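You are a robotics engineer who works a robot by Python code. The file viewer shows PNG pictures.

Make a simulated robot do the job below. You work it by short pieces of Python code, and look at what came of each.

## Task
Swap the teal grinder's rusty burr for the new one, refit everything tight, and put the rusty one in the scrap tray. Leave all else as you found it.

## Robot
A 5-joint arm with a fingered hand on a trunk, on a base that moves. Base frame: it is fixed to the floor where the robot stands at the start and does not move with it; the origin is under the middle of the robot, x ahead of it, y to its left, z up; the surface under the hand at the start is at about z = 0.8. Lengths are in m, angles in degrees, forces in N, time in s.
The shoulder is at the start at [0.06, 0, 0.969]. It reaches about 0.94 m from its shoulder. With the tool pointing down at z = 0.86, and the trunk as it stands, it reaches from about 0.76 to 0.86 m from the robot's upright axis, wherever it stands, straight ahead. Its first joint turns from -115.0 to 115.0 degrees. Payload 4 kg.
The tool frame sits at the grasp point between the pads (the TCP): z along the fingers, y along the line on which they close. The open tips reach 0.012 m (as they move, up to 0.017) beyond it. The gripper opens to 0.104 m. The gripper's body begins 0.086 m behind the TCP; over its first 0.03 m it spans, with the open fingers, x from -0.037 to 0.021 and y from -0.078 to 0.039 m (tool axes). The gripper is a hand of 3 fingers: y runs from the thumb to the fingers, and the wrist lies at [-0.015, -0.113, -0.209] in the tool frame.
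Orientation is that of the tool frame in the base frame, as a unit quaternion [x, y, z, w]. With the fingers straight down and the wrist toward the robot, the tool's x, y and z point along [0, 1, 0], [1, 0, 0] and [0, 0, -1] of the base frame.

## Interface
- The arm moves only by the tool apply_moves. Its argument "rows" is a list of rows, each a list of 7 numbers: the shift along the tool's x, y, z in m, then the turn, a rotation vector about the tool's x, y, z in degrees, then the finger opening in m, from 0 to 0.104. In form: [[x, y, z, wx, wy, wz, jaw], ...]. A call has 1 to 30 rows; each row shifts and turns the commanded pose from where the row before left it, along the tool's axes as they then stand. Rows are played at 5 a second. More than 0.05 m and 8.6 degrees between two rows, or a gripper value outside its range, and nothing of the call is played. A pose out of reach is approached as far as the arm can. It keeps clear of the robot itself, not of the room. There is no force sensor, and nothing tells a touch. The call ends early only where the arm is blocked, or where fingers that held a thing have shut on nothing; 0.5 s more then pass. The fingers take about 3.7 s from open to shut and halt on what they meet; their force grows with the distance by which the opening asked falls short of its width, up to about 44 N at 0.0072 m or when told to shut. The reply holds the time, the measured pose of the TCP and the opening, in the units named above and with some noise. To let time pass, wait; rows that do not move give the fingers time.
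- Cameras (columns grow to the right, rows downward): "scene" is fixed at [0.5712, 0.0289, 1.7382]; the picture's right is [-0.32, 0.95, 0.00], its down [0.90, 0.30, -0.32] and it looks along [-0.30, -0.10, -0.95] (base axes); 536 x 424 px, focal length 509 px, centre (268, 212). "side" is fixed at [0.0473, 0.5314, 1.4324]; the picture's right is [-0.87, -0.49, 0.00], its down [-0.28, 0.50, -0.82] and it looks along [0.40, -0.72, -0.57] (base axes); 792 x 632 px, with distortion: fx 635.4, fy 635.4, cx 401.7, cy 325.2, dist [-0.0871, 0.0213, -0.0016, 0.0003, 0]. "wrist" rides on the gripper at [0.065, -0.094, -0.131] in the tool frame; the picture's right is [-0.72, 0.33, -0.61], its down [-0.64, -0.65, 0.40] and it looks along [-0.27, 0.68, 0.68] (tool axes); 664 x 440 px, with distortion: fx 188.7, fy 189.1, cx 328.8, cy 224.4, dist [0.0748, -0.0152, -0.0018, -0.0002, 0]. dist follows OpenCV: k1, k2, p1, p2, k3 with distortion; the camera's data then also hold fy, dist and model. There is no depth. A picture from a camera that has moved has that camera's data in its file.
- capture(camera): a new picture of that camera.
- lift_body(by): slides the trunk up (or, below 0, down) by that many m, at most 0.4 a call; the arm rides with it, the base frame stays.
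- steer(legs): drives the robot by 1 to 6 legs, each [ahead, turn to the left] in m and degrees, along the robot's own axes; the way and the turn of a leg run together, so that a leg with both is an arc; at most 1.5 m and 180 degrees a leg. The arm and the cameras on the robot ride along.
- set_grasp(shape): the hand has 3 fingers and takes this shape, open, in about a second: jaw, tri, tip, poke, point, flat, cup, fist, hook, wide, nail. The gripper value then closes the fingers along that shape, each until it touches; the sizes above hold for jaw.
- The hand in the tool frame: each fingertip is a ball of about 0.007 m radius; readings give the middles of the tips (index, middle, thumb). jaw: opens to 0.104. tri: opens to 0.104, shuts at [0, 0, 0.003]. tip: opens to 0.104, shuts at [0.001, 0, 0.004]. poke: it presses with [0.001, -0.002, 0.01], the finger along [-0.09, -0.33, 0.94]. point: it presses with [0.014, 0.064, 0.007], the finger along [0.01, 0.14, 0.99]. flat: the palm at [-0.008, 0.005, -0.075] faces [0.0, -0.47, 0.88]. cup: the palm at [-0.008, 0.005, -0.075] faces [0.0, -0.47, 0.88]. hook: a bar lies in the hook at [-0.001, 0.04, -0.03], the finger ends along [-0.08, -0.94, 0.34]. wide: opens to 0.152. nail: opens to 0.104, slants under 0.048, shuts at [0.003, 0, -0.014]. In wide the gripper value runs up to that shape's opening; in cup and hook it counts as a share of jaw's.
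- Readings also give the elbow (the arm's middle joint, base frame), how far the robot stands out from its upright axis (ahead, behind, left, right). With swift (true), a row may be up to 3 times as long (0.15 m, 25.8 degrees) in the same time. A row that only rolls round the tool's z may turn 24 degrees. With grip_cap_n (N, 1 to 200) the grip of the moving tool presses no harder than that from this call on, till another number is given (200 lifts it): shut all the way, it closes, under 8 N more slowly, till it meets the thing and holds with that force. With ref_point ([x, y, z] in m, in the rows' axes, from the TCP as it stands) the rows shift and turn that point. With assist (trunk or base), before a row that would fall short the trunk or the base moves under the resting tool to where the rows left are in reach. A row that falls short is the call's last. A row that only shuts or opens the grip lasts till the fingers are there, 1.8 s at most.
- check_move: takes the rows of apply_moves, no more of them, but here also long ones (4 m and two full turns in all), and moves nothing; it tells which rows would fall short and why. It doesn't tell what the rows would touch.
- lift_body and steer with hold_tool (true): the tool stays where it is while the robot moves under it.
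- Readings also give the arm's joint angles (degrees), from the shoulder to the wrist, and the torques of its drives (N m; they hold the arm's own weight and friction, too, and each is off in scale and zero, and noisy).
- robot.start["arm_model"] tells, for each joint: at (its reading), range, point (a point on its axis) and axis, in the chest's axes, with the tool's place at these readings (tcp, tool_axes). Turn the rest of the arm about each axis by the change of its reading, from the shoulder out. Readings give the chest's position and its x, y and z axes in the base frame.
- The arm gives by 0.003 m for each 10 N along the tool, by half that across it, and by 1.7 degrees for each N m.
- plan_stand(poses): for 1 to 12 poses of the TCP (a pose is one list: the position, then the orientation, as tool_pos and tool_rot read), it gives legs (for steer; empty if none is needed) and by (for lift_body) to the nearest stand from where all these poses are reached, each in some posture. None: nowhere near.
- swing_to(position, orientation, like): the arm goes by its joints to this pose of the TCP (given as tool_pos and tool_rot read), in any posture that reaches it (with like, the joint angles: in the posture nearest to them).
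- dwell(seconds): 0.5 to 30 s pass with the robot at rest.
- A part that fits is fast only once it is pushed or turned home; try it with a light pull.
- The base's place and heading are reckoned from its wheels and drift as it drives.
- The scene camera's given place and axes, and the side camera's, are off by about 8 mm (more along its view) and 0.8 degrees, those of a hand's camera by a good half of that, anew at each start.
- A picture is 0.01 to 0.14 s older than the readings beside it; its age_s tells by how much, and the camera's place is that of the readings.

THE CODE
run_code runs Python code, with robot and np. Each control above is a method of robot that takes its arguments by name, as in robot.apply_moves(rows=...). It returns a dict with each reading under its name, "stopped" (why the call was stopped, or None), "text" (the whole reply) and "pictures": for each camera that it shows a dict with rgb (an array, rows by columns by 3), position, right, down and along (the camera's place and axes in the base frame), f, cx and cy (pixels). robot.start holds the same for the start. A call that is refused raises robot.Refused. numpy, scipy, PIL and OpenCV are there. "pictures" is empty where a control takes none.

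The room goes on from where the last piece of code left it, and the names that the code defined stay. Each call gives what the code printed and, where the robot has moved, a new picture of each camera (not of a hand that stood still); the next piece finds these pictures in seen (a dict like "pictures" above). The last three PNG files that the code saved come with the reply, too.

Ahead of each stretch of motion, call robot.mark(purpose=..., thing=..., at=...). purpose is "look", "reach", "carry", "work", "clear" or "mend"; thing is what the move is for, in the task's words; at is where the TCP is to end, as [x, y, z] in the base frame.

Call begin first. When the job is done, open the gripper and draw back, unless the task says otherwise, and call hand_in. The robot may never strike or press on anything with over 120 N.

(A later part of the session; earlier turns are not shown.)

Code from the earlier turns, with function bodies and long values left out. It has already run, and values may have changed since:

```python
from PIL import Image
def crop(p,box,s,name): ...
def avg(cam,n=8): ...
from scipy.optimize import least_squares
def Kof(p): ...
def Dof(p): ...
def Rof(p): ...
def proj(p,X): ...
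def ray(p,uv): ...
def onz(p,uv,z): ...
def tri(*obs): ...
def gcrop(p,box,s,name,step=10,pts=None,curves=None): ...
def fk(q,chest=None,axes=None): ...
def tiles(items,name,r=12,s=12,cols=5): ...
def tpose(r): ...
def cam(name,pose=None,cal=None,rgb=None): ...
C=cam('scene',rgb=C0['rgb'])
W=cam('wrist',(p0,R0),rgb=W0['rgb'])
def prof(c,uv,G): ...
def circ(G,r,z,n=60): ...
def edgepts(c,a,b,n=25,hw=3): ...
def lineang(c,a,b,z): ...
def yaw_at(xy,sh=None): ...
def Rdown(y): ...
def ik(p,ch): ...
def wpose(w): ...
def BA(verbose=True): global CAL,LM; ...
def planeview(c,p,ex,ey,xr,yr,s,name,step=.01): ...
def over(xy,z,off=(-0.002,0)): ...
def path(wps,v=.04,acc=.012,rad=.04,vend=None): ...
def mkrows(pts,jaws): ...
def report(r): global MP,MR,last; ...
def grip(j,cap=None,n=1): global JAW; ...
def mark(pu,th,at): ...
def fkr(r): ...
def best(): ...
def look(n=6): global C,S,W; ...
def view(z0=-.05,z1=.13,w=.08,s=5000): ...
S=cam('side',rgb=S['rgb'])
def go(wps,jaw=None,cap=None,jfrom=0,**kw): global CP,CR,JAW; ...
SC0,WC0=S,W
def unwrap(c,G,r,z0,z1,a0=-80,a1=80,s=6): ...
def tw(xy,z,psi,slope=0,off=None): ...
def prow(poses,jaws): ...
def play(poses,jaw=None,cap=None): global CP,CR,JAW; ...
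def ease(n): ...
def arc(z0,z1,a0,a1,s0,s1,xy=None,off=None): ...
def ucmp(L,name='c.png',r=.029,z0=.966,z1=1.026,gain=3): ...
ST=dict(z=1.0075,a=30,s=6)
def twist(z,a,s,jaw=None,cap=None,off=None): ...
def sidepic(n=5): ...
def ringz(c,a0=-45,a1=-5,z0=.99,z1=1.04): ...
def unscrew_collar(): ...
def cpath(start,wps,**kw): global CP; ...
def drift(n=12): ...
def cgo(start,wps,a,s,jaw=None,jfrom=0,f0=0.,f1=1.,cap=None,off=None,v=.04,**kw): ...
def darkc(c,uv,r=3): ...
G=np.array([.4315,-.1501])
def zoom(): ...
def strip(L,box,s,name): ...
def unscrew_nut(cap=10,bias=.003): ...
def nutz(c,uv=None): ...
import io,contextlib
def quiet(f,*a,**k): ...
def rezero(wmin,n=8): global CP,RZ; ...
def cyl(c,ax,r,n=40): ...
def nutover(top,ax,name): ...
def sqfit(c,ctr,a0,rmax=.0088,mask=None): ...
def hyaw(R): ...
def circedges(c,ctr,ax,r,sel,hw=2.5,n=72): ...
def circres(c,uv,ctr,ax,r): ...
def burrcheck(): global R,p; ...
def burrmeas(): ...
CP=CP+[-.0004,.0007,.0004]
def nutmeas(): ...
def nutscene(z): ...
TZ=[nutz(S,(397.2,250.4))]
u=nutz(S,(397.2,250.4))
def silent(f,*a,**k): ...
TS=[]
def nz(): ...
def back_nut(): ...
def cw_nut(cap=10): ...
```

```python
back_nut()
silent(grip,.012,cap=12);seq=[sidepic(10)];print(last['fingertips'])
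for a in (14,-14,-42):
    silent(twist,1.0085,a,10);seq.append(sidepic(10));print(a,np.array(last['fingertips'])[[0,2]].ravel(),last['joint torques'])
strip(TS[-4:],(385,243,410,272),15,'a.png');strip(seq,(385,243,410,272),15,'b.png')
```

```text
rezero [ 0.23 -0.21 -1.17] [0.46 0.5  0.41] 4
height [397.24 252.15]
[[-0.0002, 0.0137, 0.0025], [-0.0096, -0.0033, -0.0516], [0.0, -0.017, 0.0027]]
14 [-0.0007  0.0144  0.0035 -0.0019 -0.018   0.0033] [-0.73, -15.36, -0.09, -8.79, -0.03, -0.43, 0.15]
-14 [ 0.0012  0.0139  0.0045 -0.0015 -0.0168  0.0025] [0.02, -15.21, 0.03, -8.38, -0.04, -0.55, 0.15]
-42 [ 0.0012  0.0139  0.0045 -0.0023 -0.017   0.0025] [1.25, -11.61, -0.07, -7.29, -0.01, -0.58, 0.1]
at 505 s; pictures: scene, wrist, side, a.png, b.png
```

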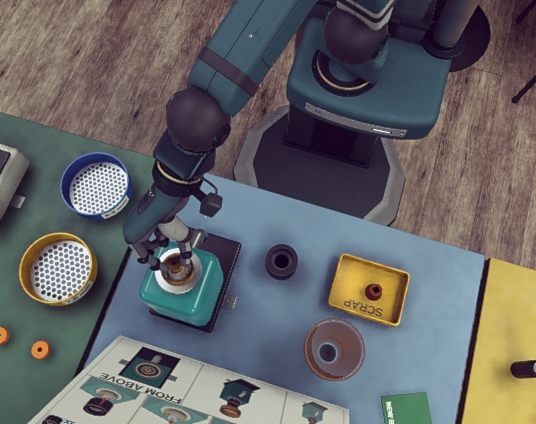

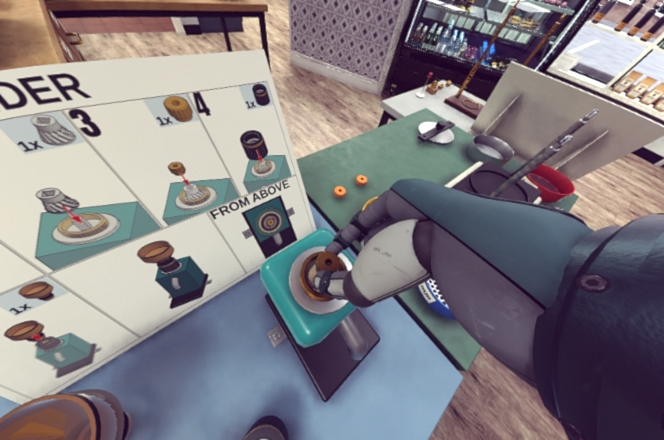

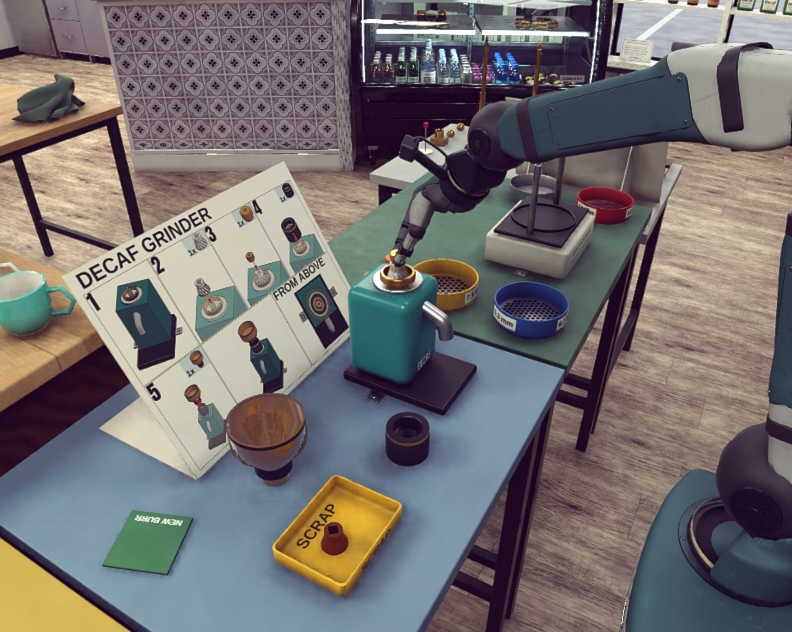

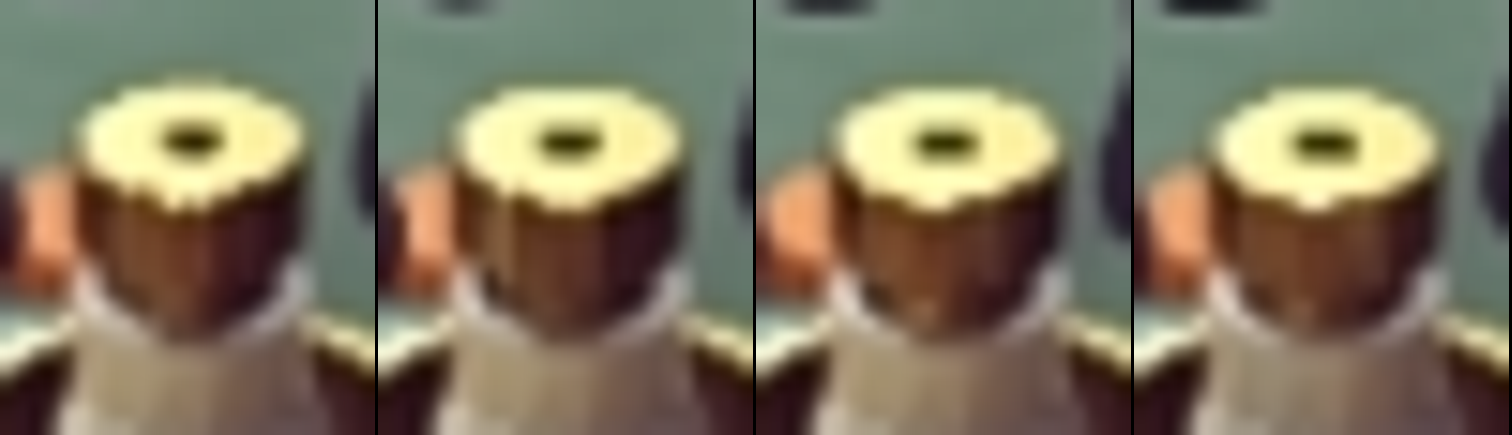

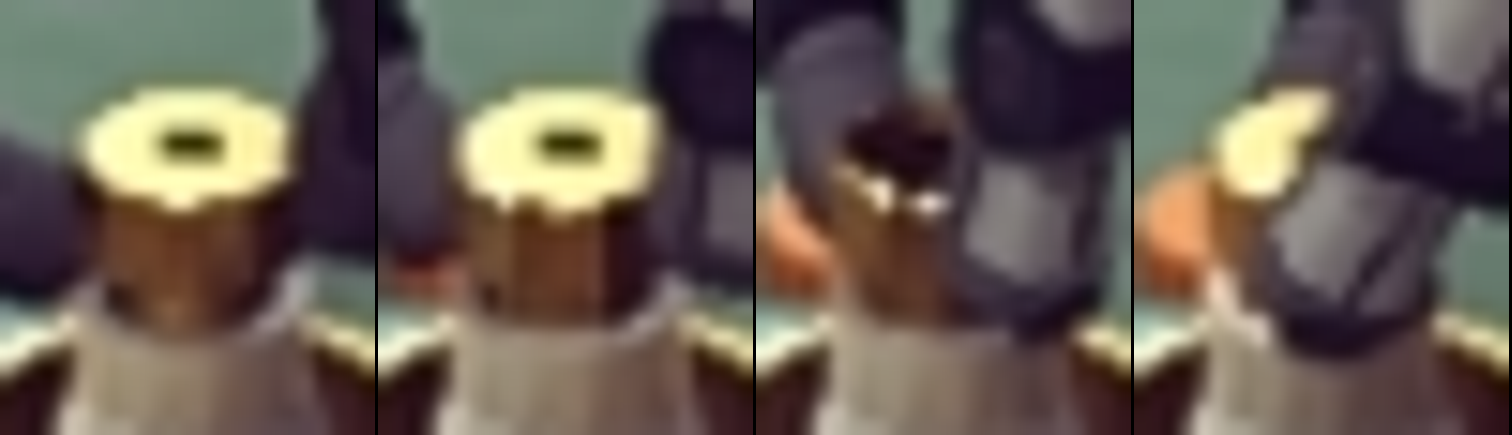

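```python
mark('work',"teal grinder's burr nut",tw(G,1.0105,-25,5)[0])
grip(.031);twist(1.0105,35,5);A0=sidepic(10)
silent(grip,.012,cap=16);seq=[sidepic(10)];print(last['fingertips'])
for a in (22,10):
    silent(twist,1.0102,a,5);seq.append(sidepic(10));print(a,np.array(last['fingertips'])[[0,2]].ravel(),last['joint torques'])
print([nutz(c,(397.2,252.2)) for c in [A0]+seq])
strip([TS[-1],A0]+seq,(385,243,410,272),12,'a.png')
```

```text
t 507.0 cmd [ 0.4306 -0.1518  1.008 ] cam-cmd [-0.6 -1.   0.2] tp-cmd [-0.2 -0.8  0.3] rot [-0.08 -0.16 -0.22] w 0.0328 tq [ -0.07 -10.92  -7.58  -0.55   0.04] trunk -0.482 
[[0.0, 0.0224, 0.0037], [-0.0095, -0.0042, -0.0468], [0.0, -0.024, 0.0022]]
t 510.6 cmd [ 0.4318 -0.1486  1.0101] cam-cmd [-1.1 -0.4  1.6] tp-cmd [-0.7 -0.3  1.1] rot [-0.23 -0.06  0.13] w 0.0328 tq [ -0.35 -11.73  -7.45  -0.45   0.03] trunk -0.482 
  fk-cmd [-0.3 -0.1  0.6] [[0.0, 0.0224, 0.0037], [-0.0095, -0.0042, -0.0468], [0.0, -0.024, 0.0022]]
[[0.0001, 0.0147, 0.0028], [-0.0078, -0.0037, -0.0531], [0.0012, -0.0157, 0.0011]]
22 [ 0.0003  0.0135  0.0032 -0.0029 -0.018   0.0024] [0.88, -13.18, -0.02, -7.07, -0.01, -0.46, -0.04]
10 [ 0.002   0.0124  0.0034 -0.003  -0.0158  0.0024] [0.16, -13.71, 0.13, -7.11, -0.04, -0.32, 0.09]
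[array([397.24, 252.15]), array([397.35, 252.2 ]), array([397.35, 252.21]), array([397.35, 252.21])]
at 514 s; pictures: scene, wrist, side, a.png
```

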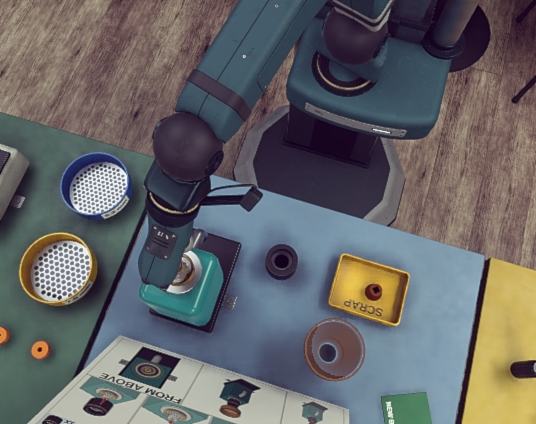

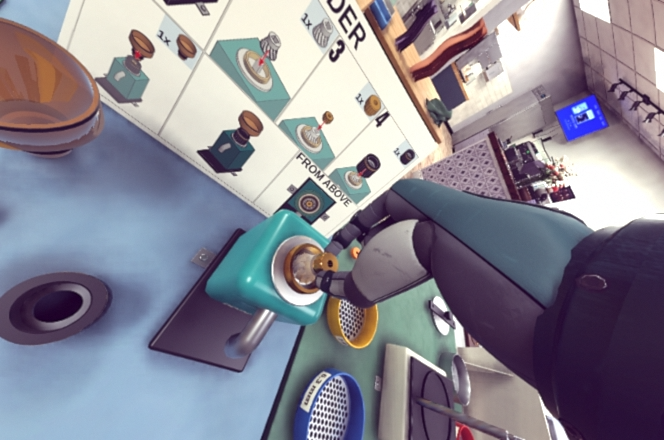

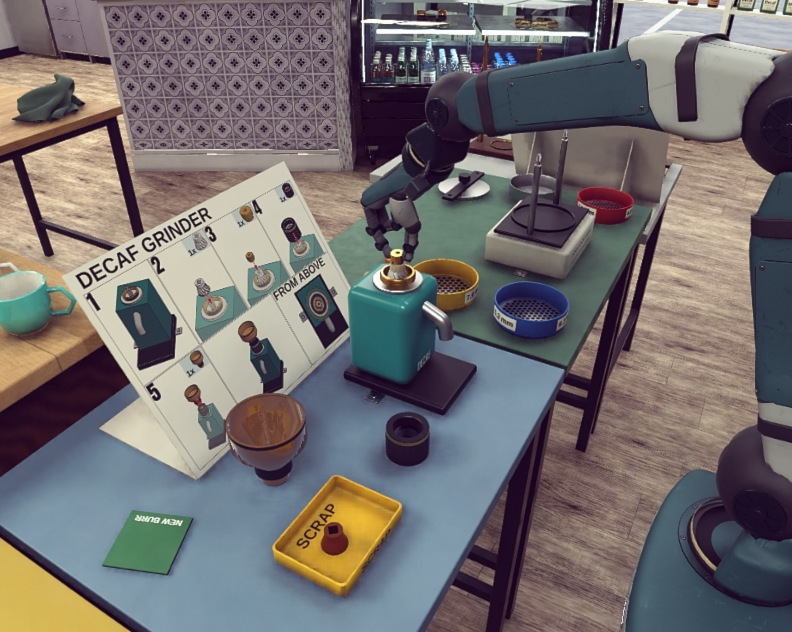

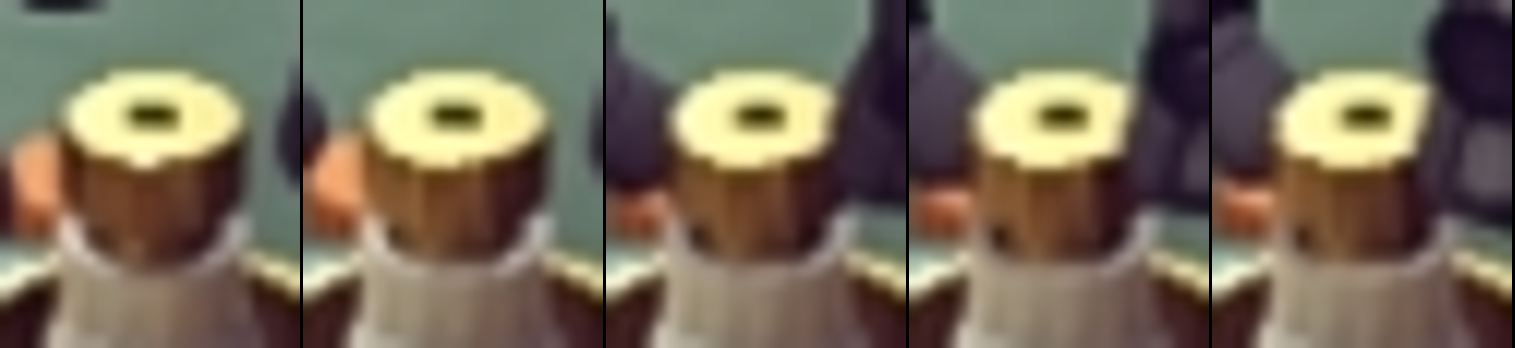

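```python
twist(1.0102,-15,5)
mark('clear',"teal grinder's burr nut",over(G,1.05))
grip(.034)
look()
e=circedges(C,[*onz(C,(281.3,260),.8465)[:2],.8465],[0,0,1],.019,lambda u,d:True,hw=2)
s=least_squares(lambda x:circres(C,e,np.array([x[0],x[1],.8465]),[0,0,1],x[2]),[.34,-.007,.019],x_scale=.001,loss='soft_l1',f_scale=.3);print(s.x)
Cn=s.x[:2]
mark('reach',"teal grinder's collar",over(Cn,.8325))
cgo([*G,ST['z']],[[*G,1.05],[*Cn,1.05],[*Cn,.875]],0,0,rad=.06,f0=.15,f1=.7)
r=robot.set_grasp(shape='wide');JAW=.152;OFF=np.array([-.002,0,.0035]);report(r)
look(10);strip([A0,S],(385,243,410,272),18,'a.png')
cs=[circ(Cn,.028,.8465),circ(Cn,.029,.8005)]
gcrop(W,(270,225,360,315),8,'b.png',curves=[proj(W,c) for c in cs]);gcrop(S,(375,400,440,475),10,'c.png',curves=[proj(S,c) for c in cs])
```

```text
t 515.7 cmd [ 0.4319 -0.151   1.0101] cam-cmd [-2.5 -2.9  0.8] tp-cmd [-1.  -2.4 -0.5] rot [-0.    0.03  0.06] w 0.02 tq [ -4.47 -13.46  -8.41  -0.98   0.39] trunk -0.482 
  fk-cmd [-0.7  0.2 -0.8] [[0.0012, 0.0131, 0.0029], [-0.0079, -0.0024, -0.0587], [-0.0016, -0.0162, 0.0024]]
t 517.6 cmd [ 0.4319 -0.151   1.0101] cam-cmd [ 0.2 -0.3  0.4] tp-cmd [-0.1  1.  -0.4] rot [-0.02  0.07  0.07] w 0.0324 tq [  0.02 -12.37  -7.76  -0.46   0.02] trunk -0.482 
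[[0.0013, 0.0235, 0.0042], [-0.0093, -0.0035, -0.0471], [0.0001, -0.0245, 0.0035]]
[ 0.3397 -0.009   0.018 ]
t 520.4 cmd [ 0.3402 -0.009   0.875 ] cam-cmd [-1.2 -0.5  1.7] tp-cmd [-1.   0.1  0.8] rot [0.14 0.28 0.24] w 0.0322 tq [ 0.54 -8.08 -6.37 -0.55 -0.02] trunk -0.482 
  fk-cmd [-0.6  0.3  0.4] [[0.0013, 0.0235, 0.0042], [-0.0093, -0.0035, -0.0471], [0.0001, -0.0245, 0.0035]]
t 521.3 cmd [ 0.3402 -0.009   0.875 ] cam-cmd [-0.9 -0.7  1.8] tp-cmd [-0.6 -0.1  0.9] rot [0.12 0.27 0.25] w 0.1504 tq [ 0.15 -8.87 -6.05 -0.52  0.02] trunk -0.482
at 521 s; pictures: scene, wrist, side, a.png, b.png, c.png
```

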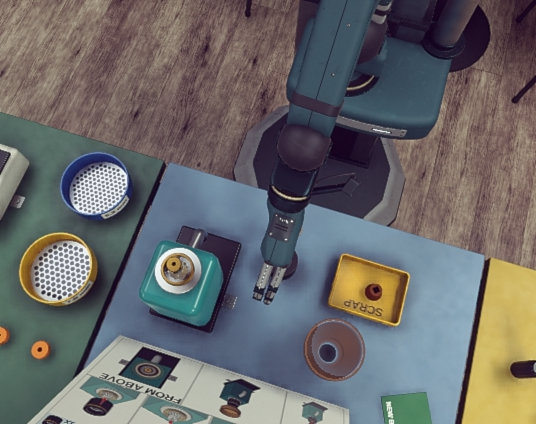

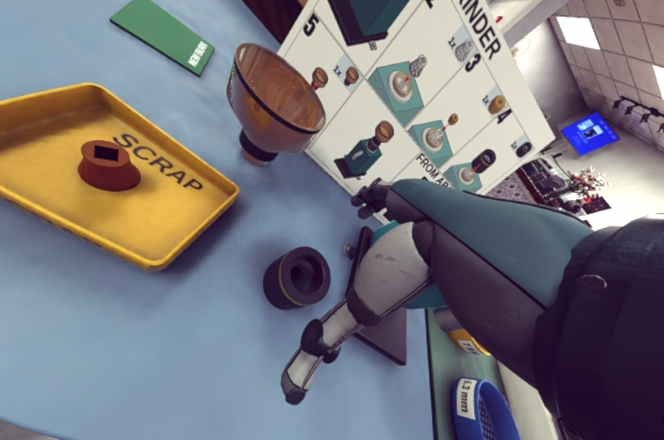

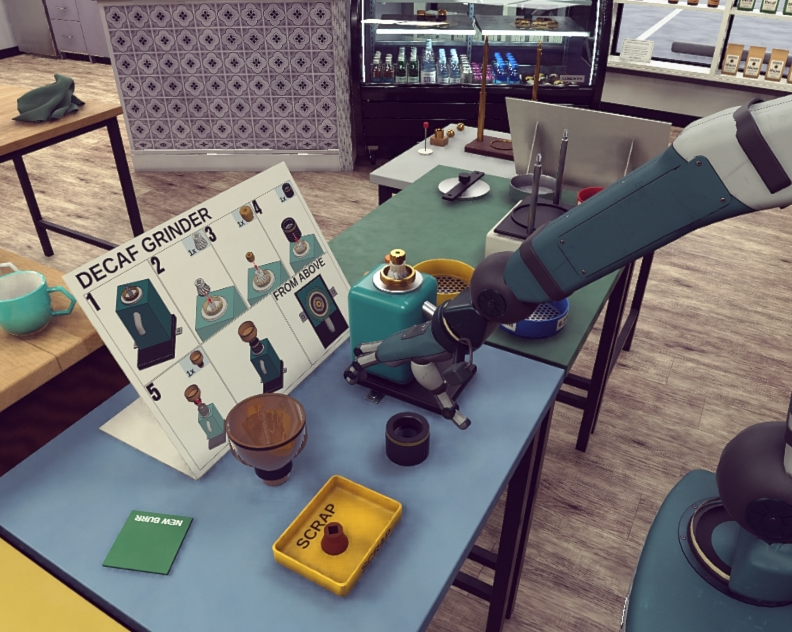

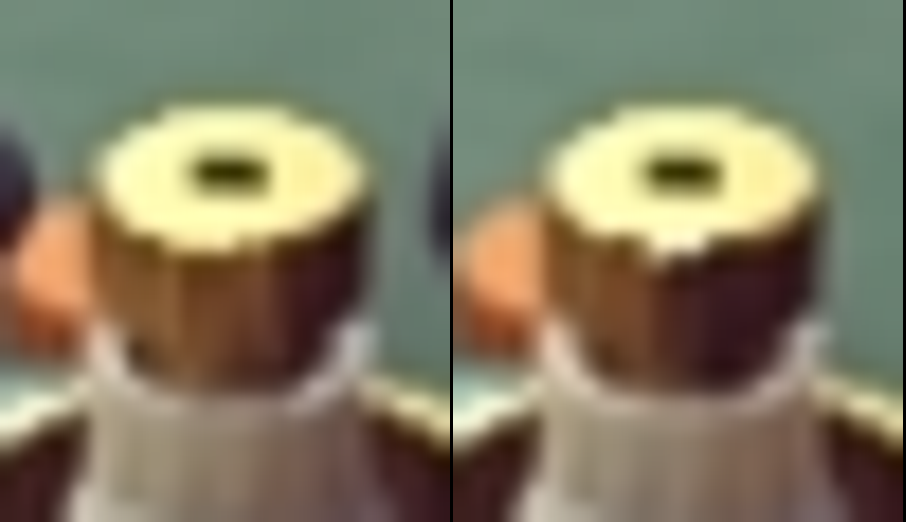

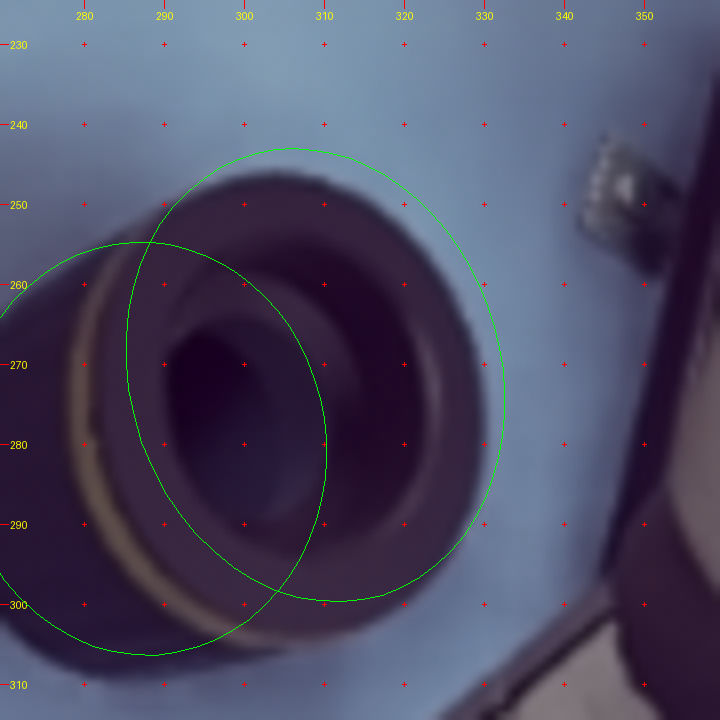

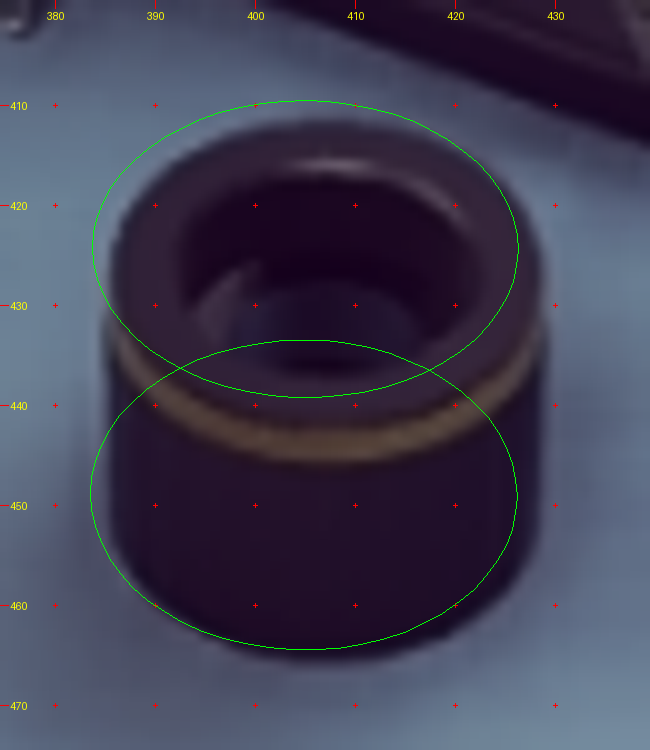

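```python
print(nutz(S,(397.2,252.2)),nutz(A0,(397.2,252.2)))
for c in (TS[-2],TS[-1],A0,seq[-1],S): print(c['rgb'][250:259,392:403,1]);print()
eW=circedges(W,[.3355,-.007,.8465],[0,0,1],.028,lambda u,d:u[0]>304,hw=2.5);eS=circedges(S,[.3355,-.007,.8465],[0,0,1],.028,lambda u,d:d[1]<0,hw=2)
s=least_squares(lambda x:np.r_[circres(W,eW,x[:3],[0,0,1],.028),circres(S,eS,x[:3],[0,0,1],.028),(x[2]-.8465)/.0003],[.3355,-.007,.8465],x_scale=.001,loss='soft_l1',f_scale=.3);print(s.x,np.std(s.fun));Cn=s.x[:2]
```

```text
[397.24 252.15] [397.24 252.15]
[[230 246 251 253 251 251 249 248 248 240 237]
 [252 252 251 231 187 182 183 212 245 242 242]
 [252 251 248 183  72  53  61 132 239 241 240]
 [251 251 249 214 153 146 149 184 241 243 242]
 [235 249 253 250 246 247 245 246 247 242 228]
 [176 207 235 244 252 252 243 240 232 173  91]
 [ 72  75  97 171 221 219 140  91  87  54  25]
 [ 63  61  61  69  73  74  52  48  53  37  27]
 [ 68  69  71  61  48  49  49  53  55  39  27]]

[[213 243 251 252 252 251 250 249 247 242 232]
 [250 253 251 231 186 182 185 214 246 243 243]
 [252 251 247 182  71  52  55 114 238 242 240]
 [252 251 249 213 152 139 135 157 241 242 241]
 [239 250 252 250 246 244 241 243 248 245 238]
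 [163 216 236 241 251 250 243 239 233 207 142]
 [ 67  79  94 141 221 224 149 102  98  71  40]
 [ 63  61  61  65  78  77  67  65  67  48  27]
 [ 67  66  68  65  53  51  53  63  65  49  28]]

[[214 243 251 252 251 251 249 248 247 242 231]
 [251 253 252 231 187 182 186 213 246 244 243]
 [253 251 248 182  71  52  56 114 238 242 240]
 [252 251 249 214 151 140 134 157 240 243 241]
 [247 252 252 250 246 244 240 243 248 245 237]
 [206 236 248 251 251 251 244 244 231 206 148]
 [ 85  96 176 210 213 217 157 147  85  62  44]
 [ 75  70  91  77  75  79  72  77  44  29  29]
 [ 82  81  89  60  58  60  67  69  45  31  29]]

[[198 242 250 251 250 250 249 248 246 242 204]
 [245 252 252 240 206 184 185 213 246 244 192]
 [252 250 247 199  94  52  54 112 235 242 168]
 [251 249 247 213 148 128 130 156 238 231 136]
 [251 250 250 248 243 237 238 242 248 208  84]
 [232 243 251 251 251 249 246 246 235 182  67]
 [ 97 111 196 220 221 217 184 169  91  54  44]
 [ 81  75  85  79  75  72  65  65  35  19  41]
 [ 85  81  75  56  54  50  50  51  38  21  33]]

[[214 243 252 252 251 251 249 248 247 242 231]
 [250 253 252 231 187 182 185 213 245 244 242]
 [253 251 247 183  72  53  56 114 238 242 240]
 [253 251 249 214 151 140 134 157 241 243 241]
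 [247 252 252 250 246 243 240 243 248 245 238]
 [199 241 238 243 251 249 250 239 232 212 164]
 [ 94 109  92 143 231 230 220 108  73  68  55]
 [ 84  71  64  97 124  73  64  27  25  27  23]
 [ 86  73  69  67  50  28  28  26  29  29  25]]

[ 0.3351 -0.0074  0.8464] 0.3577881594812306
at 521 s; pictures: none, as the robot has not moved
```

```python
CP=CP+[-.0007,0,.0008]
T=over(Cn,.8325);mark('reach',"teal grinder's collar",T)
go([T],jaw=.07,v=.004);grip(.045,cap=22)
mark('carry',"teal grinder's collar",over(G,1.006))
go([over(Cn,1.085),over(G,1.085),over(G,1.052)],rad=.06,vend=.005)
def colmeas():
    look();p,R=best();g=p+R@[-.002,0,-.0145]
    eW=circedges(W,g,[0,0,1],.019,lambda u,d:u[0]<345 and u[1]<280,hw=2.5);eS=circedges(S,g,[0,0,1],.019,lambda u,d:d[0]<8,hw=1.8);eC=circedges(C,g,[0,0,1],.019,lambda u,d:d[0]+.5*d[1]>4,hw=2)
    s=least_squares(lambda x:np.r_[circres(W,eW,x[:3],[x[4],x[5],1],x[3]),.5*circres(S,eS,x[:3],[x[4],x[5],1],x[3]),circres(C,eC,x[:3],[x[4],x[5],1],x[3])],[*g,.019,0,0],x_scale=.001,loss='soft_l1',f_scale=.3)
    t=s.x[:3];ax=np.array([s.x[4],s.x[5],1]);print('top-G',(t[:2]-G)*1000,t[2],'r',s.x[3],'tilt',np.degrees(s.x[4:]),np.std(s.fun),'tool',R.T@(t-p))
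    cs=[cyl(t,ax,s.x[3]),cyl(t,ax,.028),circ(t,.029,t[2]-.046)];ims=[]
    for c,r_ in ((S,36),(W,48),(C,36)):
        u,v=np.round(proj(c,t-[0,0,.02])[0]).astype(int);ims.append(gcrop(c,(u-r_,v-r_,u+r_,v+r_),260/r_,'/tmp/t.jpg',curves=[proj(c,x) for x in cs]))
    out=Image.new('RGB',(1570,520))
    for i,im in enumerate(ims): out.paste(im,(i*523,0))
    out.save('c.png');return t
t=colmeas()
```

```text
t 524.1 cmd [ 0.3352 -0.0055  0.8325] cam-cmd [ 1.5 -0.2  0.4] tp-cmd [ 0.5  0.2 -0.1] rot [0.03 0.2  0.19] w 0.0702 tq [-0.38 -9.22 -5.1  -0.55  0.06] trunk -0.482 
  fk-cmd [ 0.7 -0.2  0.1] [[0.0061, 0.0415, 0.0036], [-0.0104, 0.0422, 0.0032], [-0.0003, -0.0436, 0.0026]]
t 525.2 cmd [ 0.3352 -0.0055  0.8325] cam-cmd [ 1.6 -0.1  0.4] tp-cmd [ 0.5  0.4 -0.1] rot [-0.02  0.21  0.18] w 0.0491 tq [ 0.06 -9.6  -5.07 -0.21  0.02] trunk -0.482 
[[0.0062, 0.0338, 0.0034], [-0.0109, 0.0328, 0.0043], [-0.0001, -0.0335, 0.0026]]
t 528.8 cmd [ 0.4321 -0.1482  1.052 ] cam-cmd [ 1.3 -0.3 -1.1] tp-cmd [ 0.8  0.1 -1.8] rot [ 0.35  0.   -0.14] w 0.0486 tq [  0.28 -13.51  -8.49  -0.73   0.04] trunk -0.482 
  fk-cmd [ 0.8  0.2 -1.9] [[0.0057, 0.032, 0.0042], [-0.0109, 0.0328, 0.0043], [-0.0001, -0.0335, 0.0026]]
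top-G [0.7067 0.7189] 1.06309853159434 r 0.017926014283074766 tilt [-0.612   3.0803] 0.9582206137496374 tool [-0.0015 -0.0004 -0.0128]
at 529 s; pictures: scene, wrist, side, c.png
```

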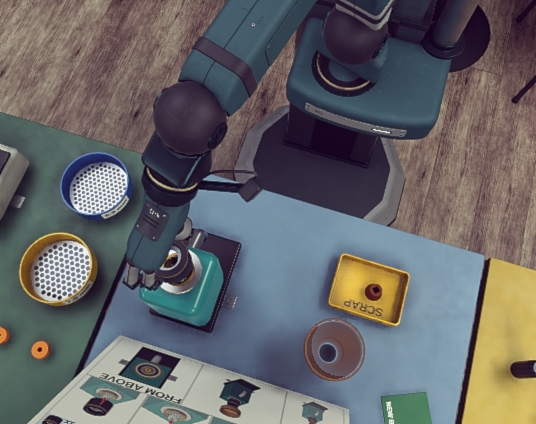

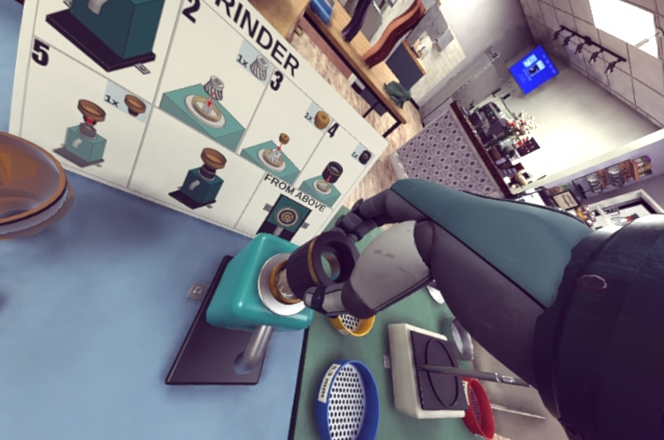

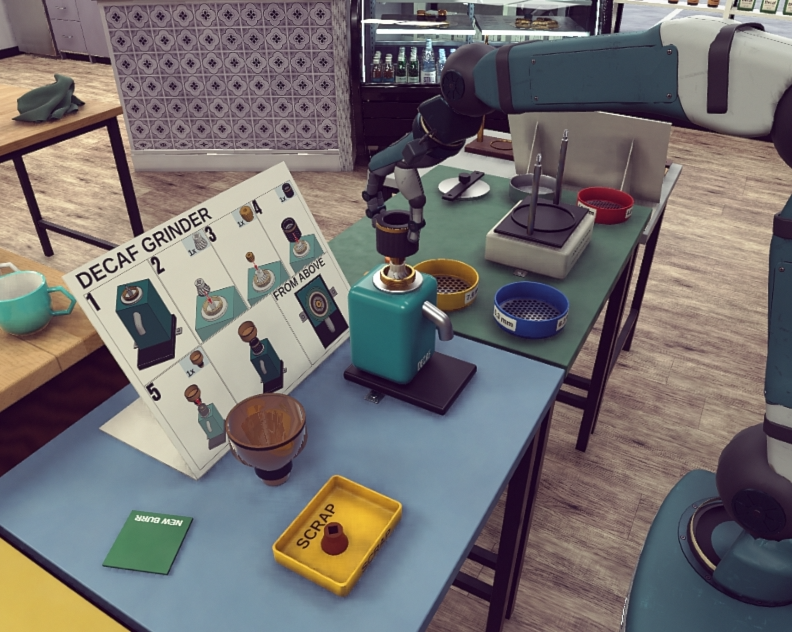

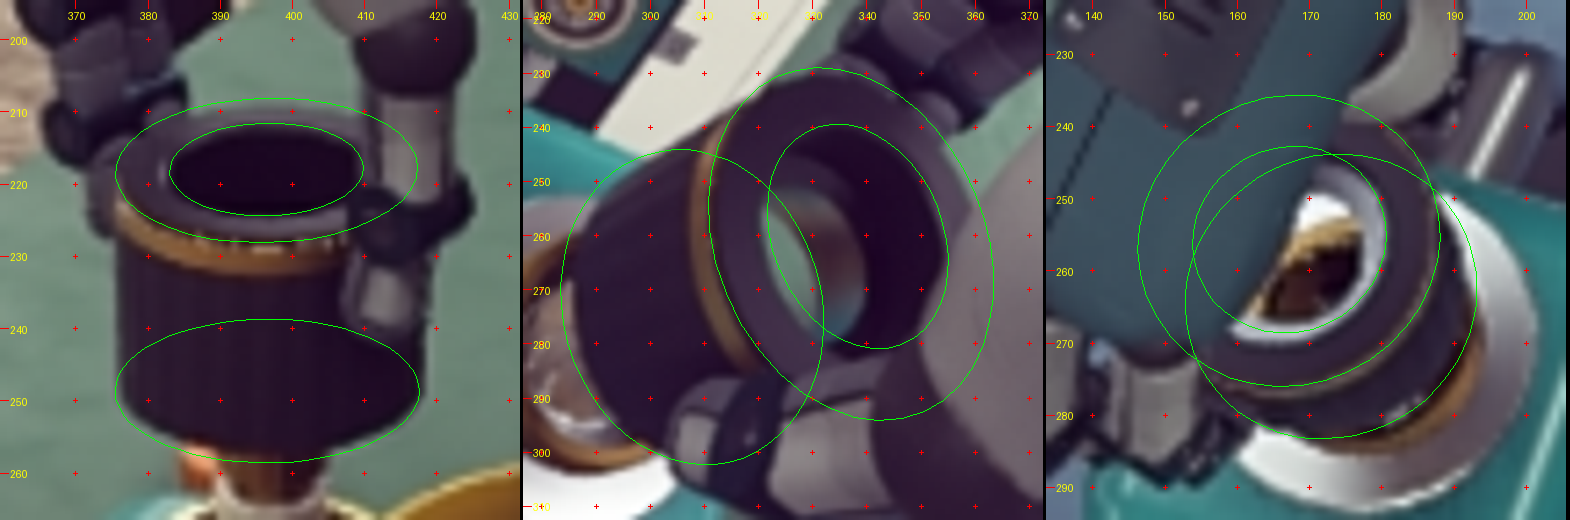

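```python
CP=CP+[.0008,.0007,0]
go([over(G,1.048),over(G,1.0175)],v=.01,acc=.004,rad=.003)
t=colmeas();strip([SC0,S],(365,230,430,300),11,'a.png');strip([WC0,W],(270,220,365,315),8,'b.png')
```

```text
t 530.3 cmd [ 0.4321 -0.1482  1.0175] cam-cmd [-0.4 -2.4  0.2] tp-cmd [-0.3  0.4 -1.3] rot [ 0.28 -0.17 -0.08] w 0.0481 tq [  0.02 -13.29  -8.27  -0.72   0.06] trunk -0.482 
  fk-cmd [ 0.1 -0.6 -1.6] [[0.0057, 0.032, 0.0042], [-0.0109, 0.0328, 0.0043], [-0.0012, -0.0332, 0.0036]]
top-G [ 0.0195 -0.8582] 1.0285025118381579 r 0.0183023944218685 tilt [-0.7015  2.5838] 0.5349634873952825 tool [-0.0021  0.0001 -0.0122]
at 530 s; pictures: scene, wrist, side, c.png, a.png, b.png
```

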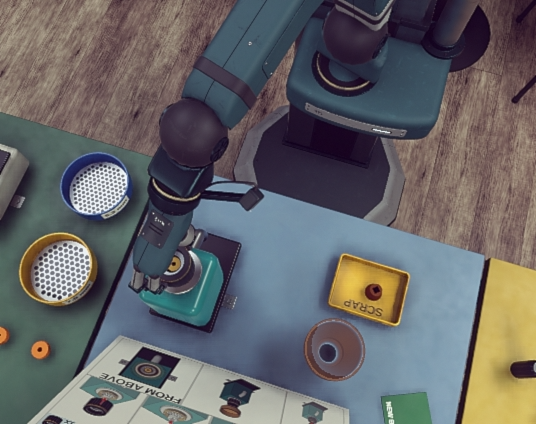

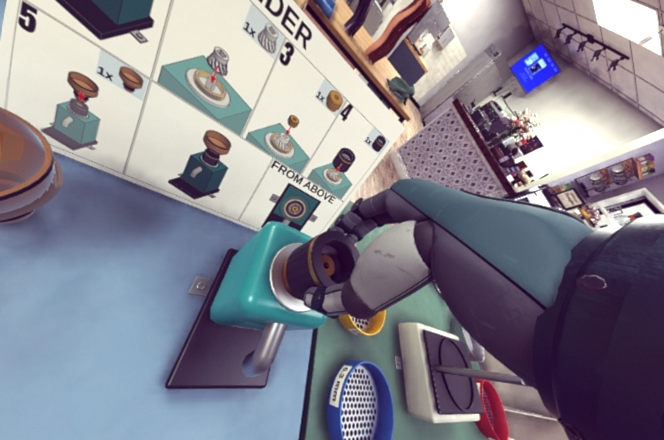

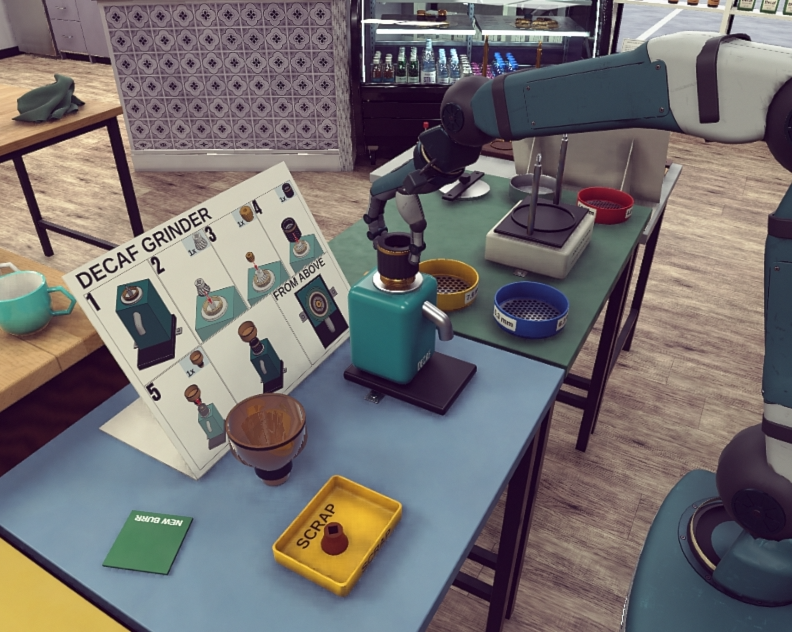

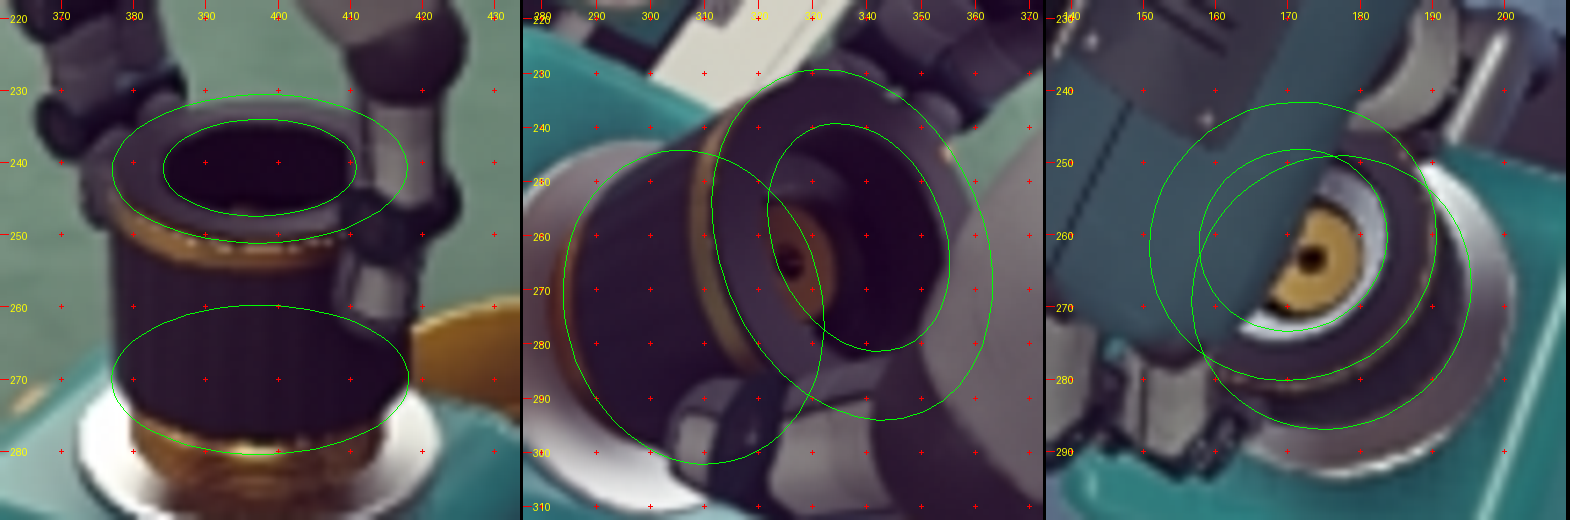

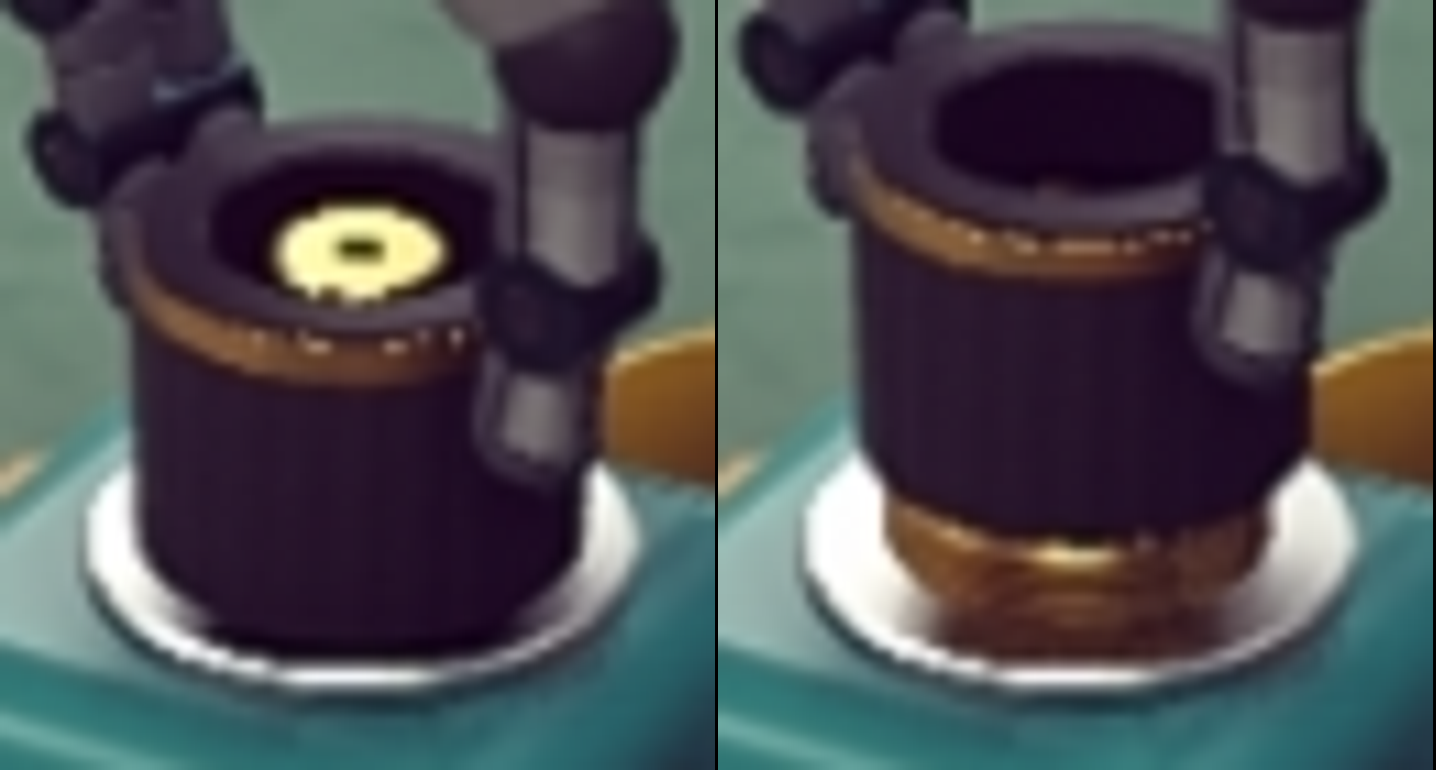

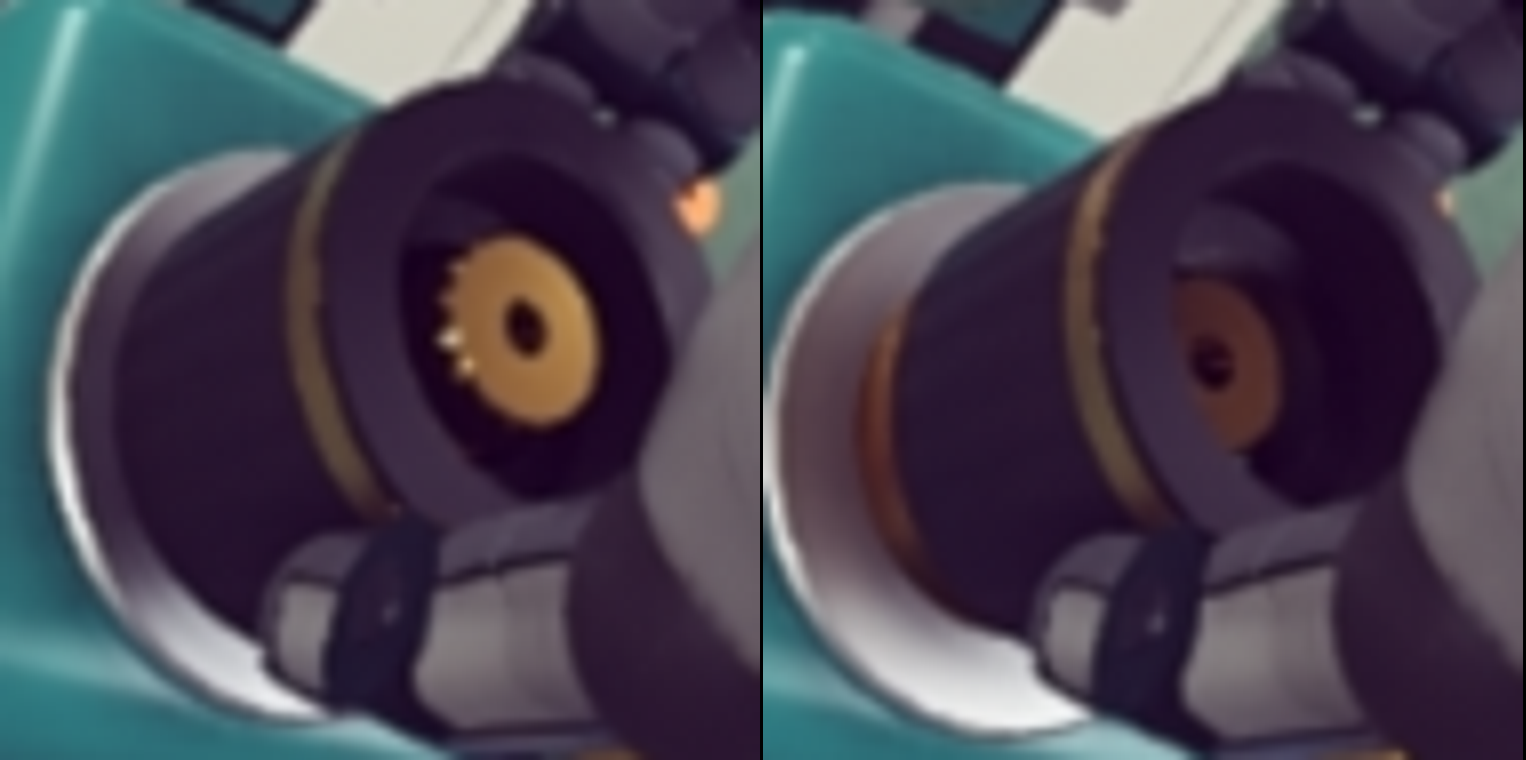

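```python
print(CP,JAW,OFF,ST)
print(last['text'])
look(); view(0.95,1.06)
```

```text
[ 0.4321 -0.1482  1.0175] 0.045 [-0.002   0.      0.0035] {'z': np.float64(0.875), 'a': 0, 's': 0}
time_s: 530.3
tool_pos: [0.4318, -0.1478, 1.0162]
tool_rot: [0.809, 0.588, -0.002, -0.002]
width: 0.0481
shape: wide
fingertips: [[0.0057, 0.032, 0.0042], [-0.0109, 0.0328, 0.0043], [-0.0012, -0.0332, 0.0036]]
joint angles: [17.9, 5.6, 0.0, 102.9, 0.0, 34.9, 0.0]
joint torques: [0.02, -13.29, -0.03, -8.27, -0.05, -0.72, 0.06]
elbow: [-0.014, -0.0231, 1.3047]
joints allow a turn about the tool's z of: [0.0, 0.0]
trunk travel left (down, up): [-0.482, 0.508]
robot x, y, heading: [-0.1352, -0.0032, -0.1]
stands out: [0.633, 0.286, 0.326, 0.326]
chest position: [-0.1378, -0.0019, 0.9704]
chest axes: [[1.0, 0.0002, -0.0002], [-0.0002, 1.0, 0.0], [0.0002, 0.0, 1.0]]
at 530 s; pictures: a.png, b.png
```

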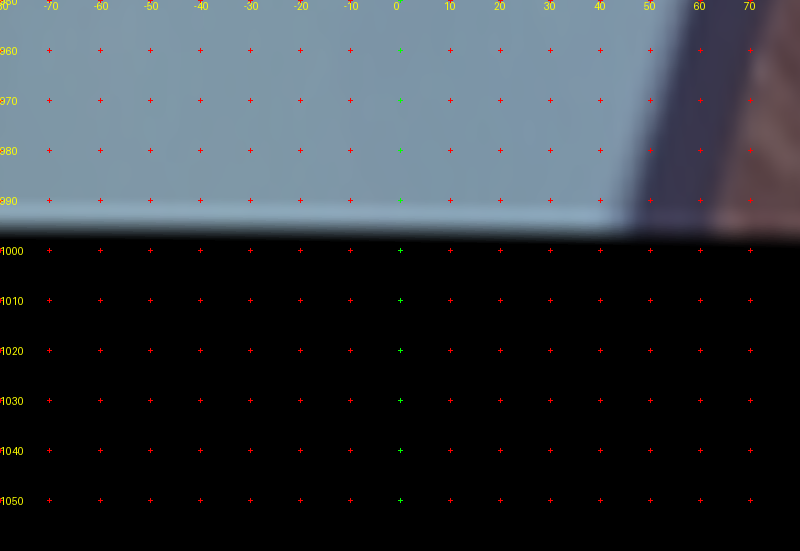

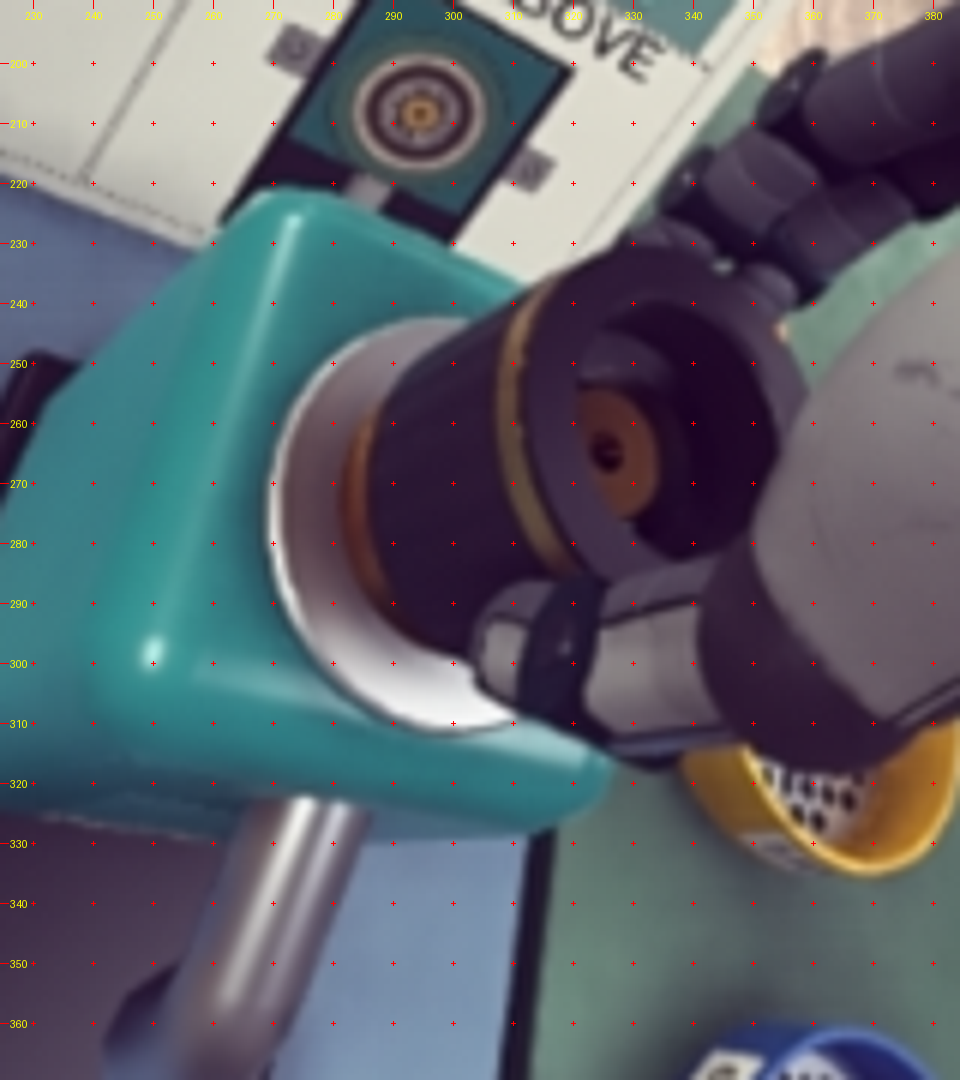

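```python
t=colmeas(); view(-.05,.09)
Image.fromarray(np.clip(S['rgb'],0,255).astype(np.uint8)).save('d.png')
```

```text
top-G [ 0.0244 -0.8808] 1.028480749631432 r 0.018318650705164266 tilt [-0.7738  2.5112] 0.5333575900720235 tool [-0.0021  0.0001 -0.0121]
at 530 s; pictures: a.png, b.png, d.png
```

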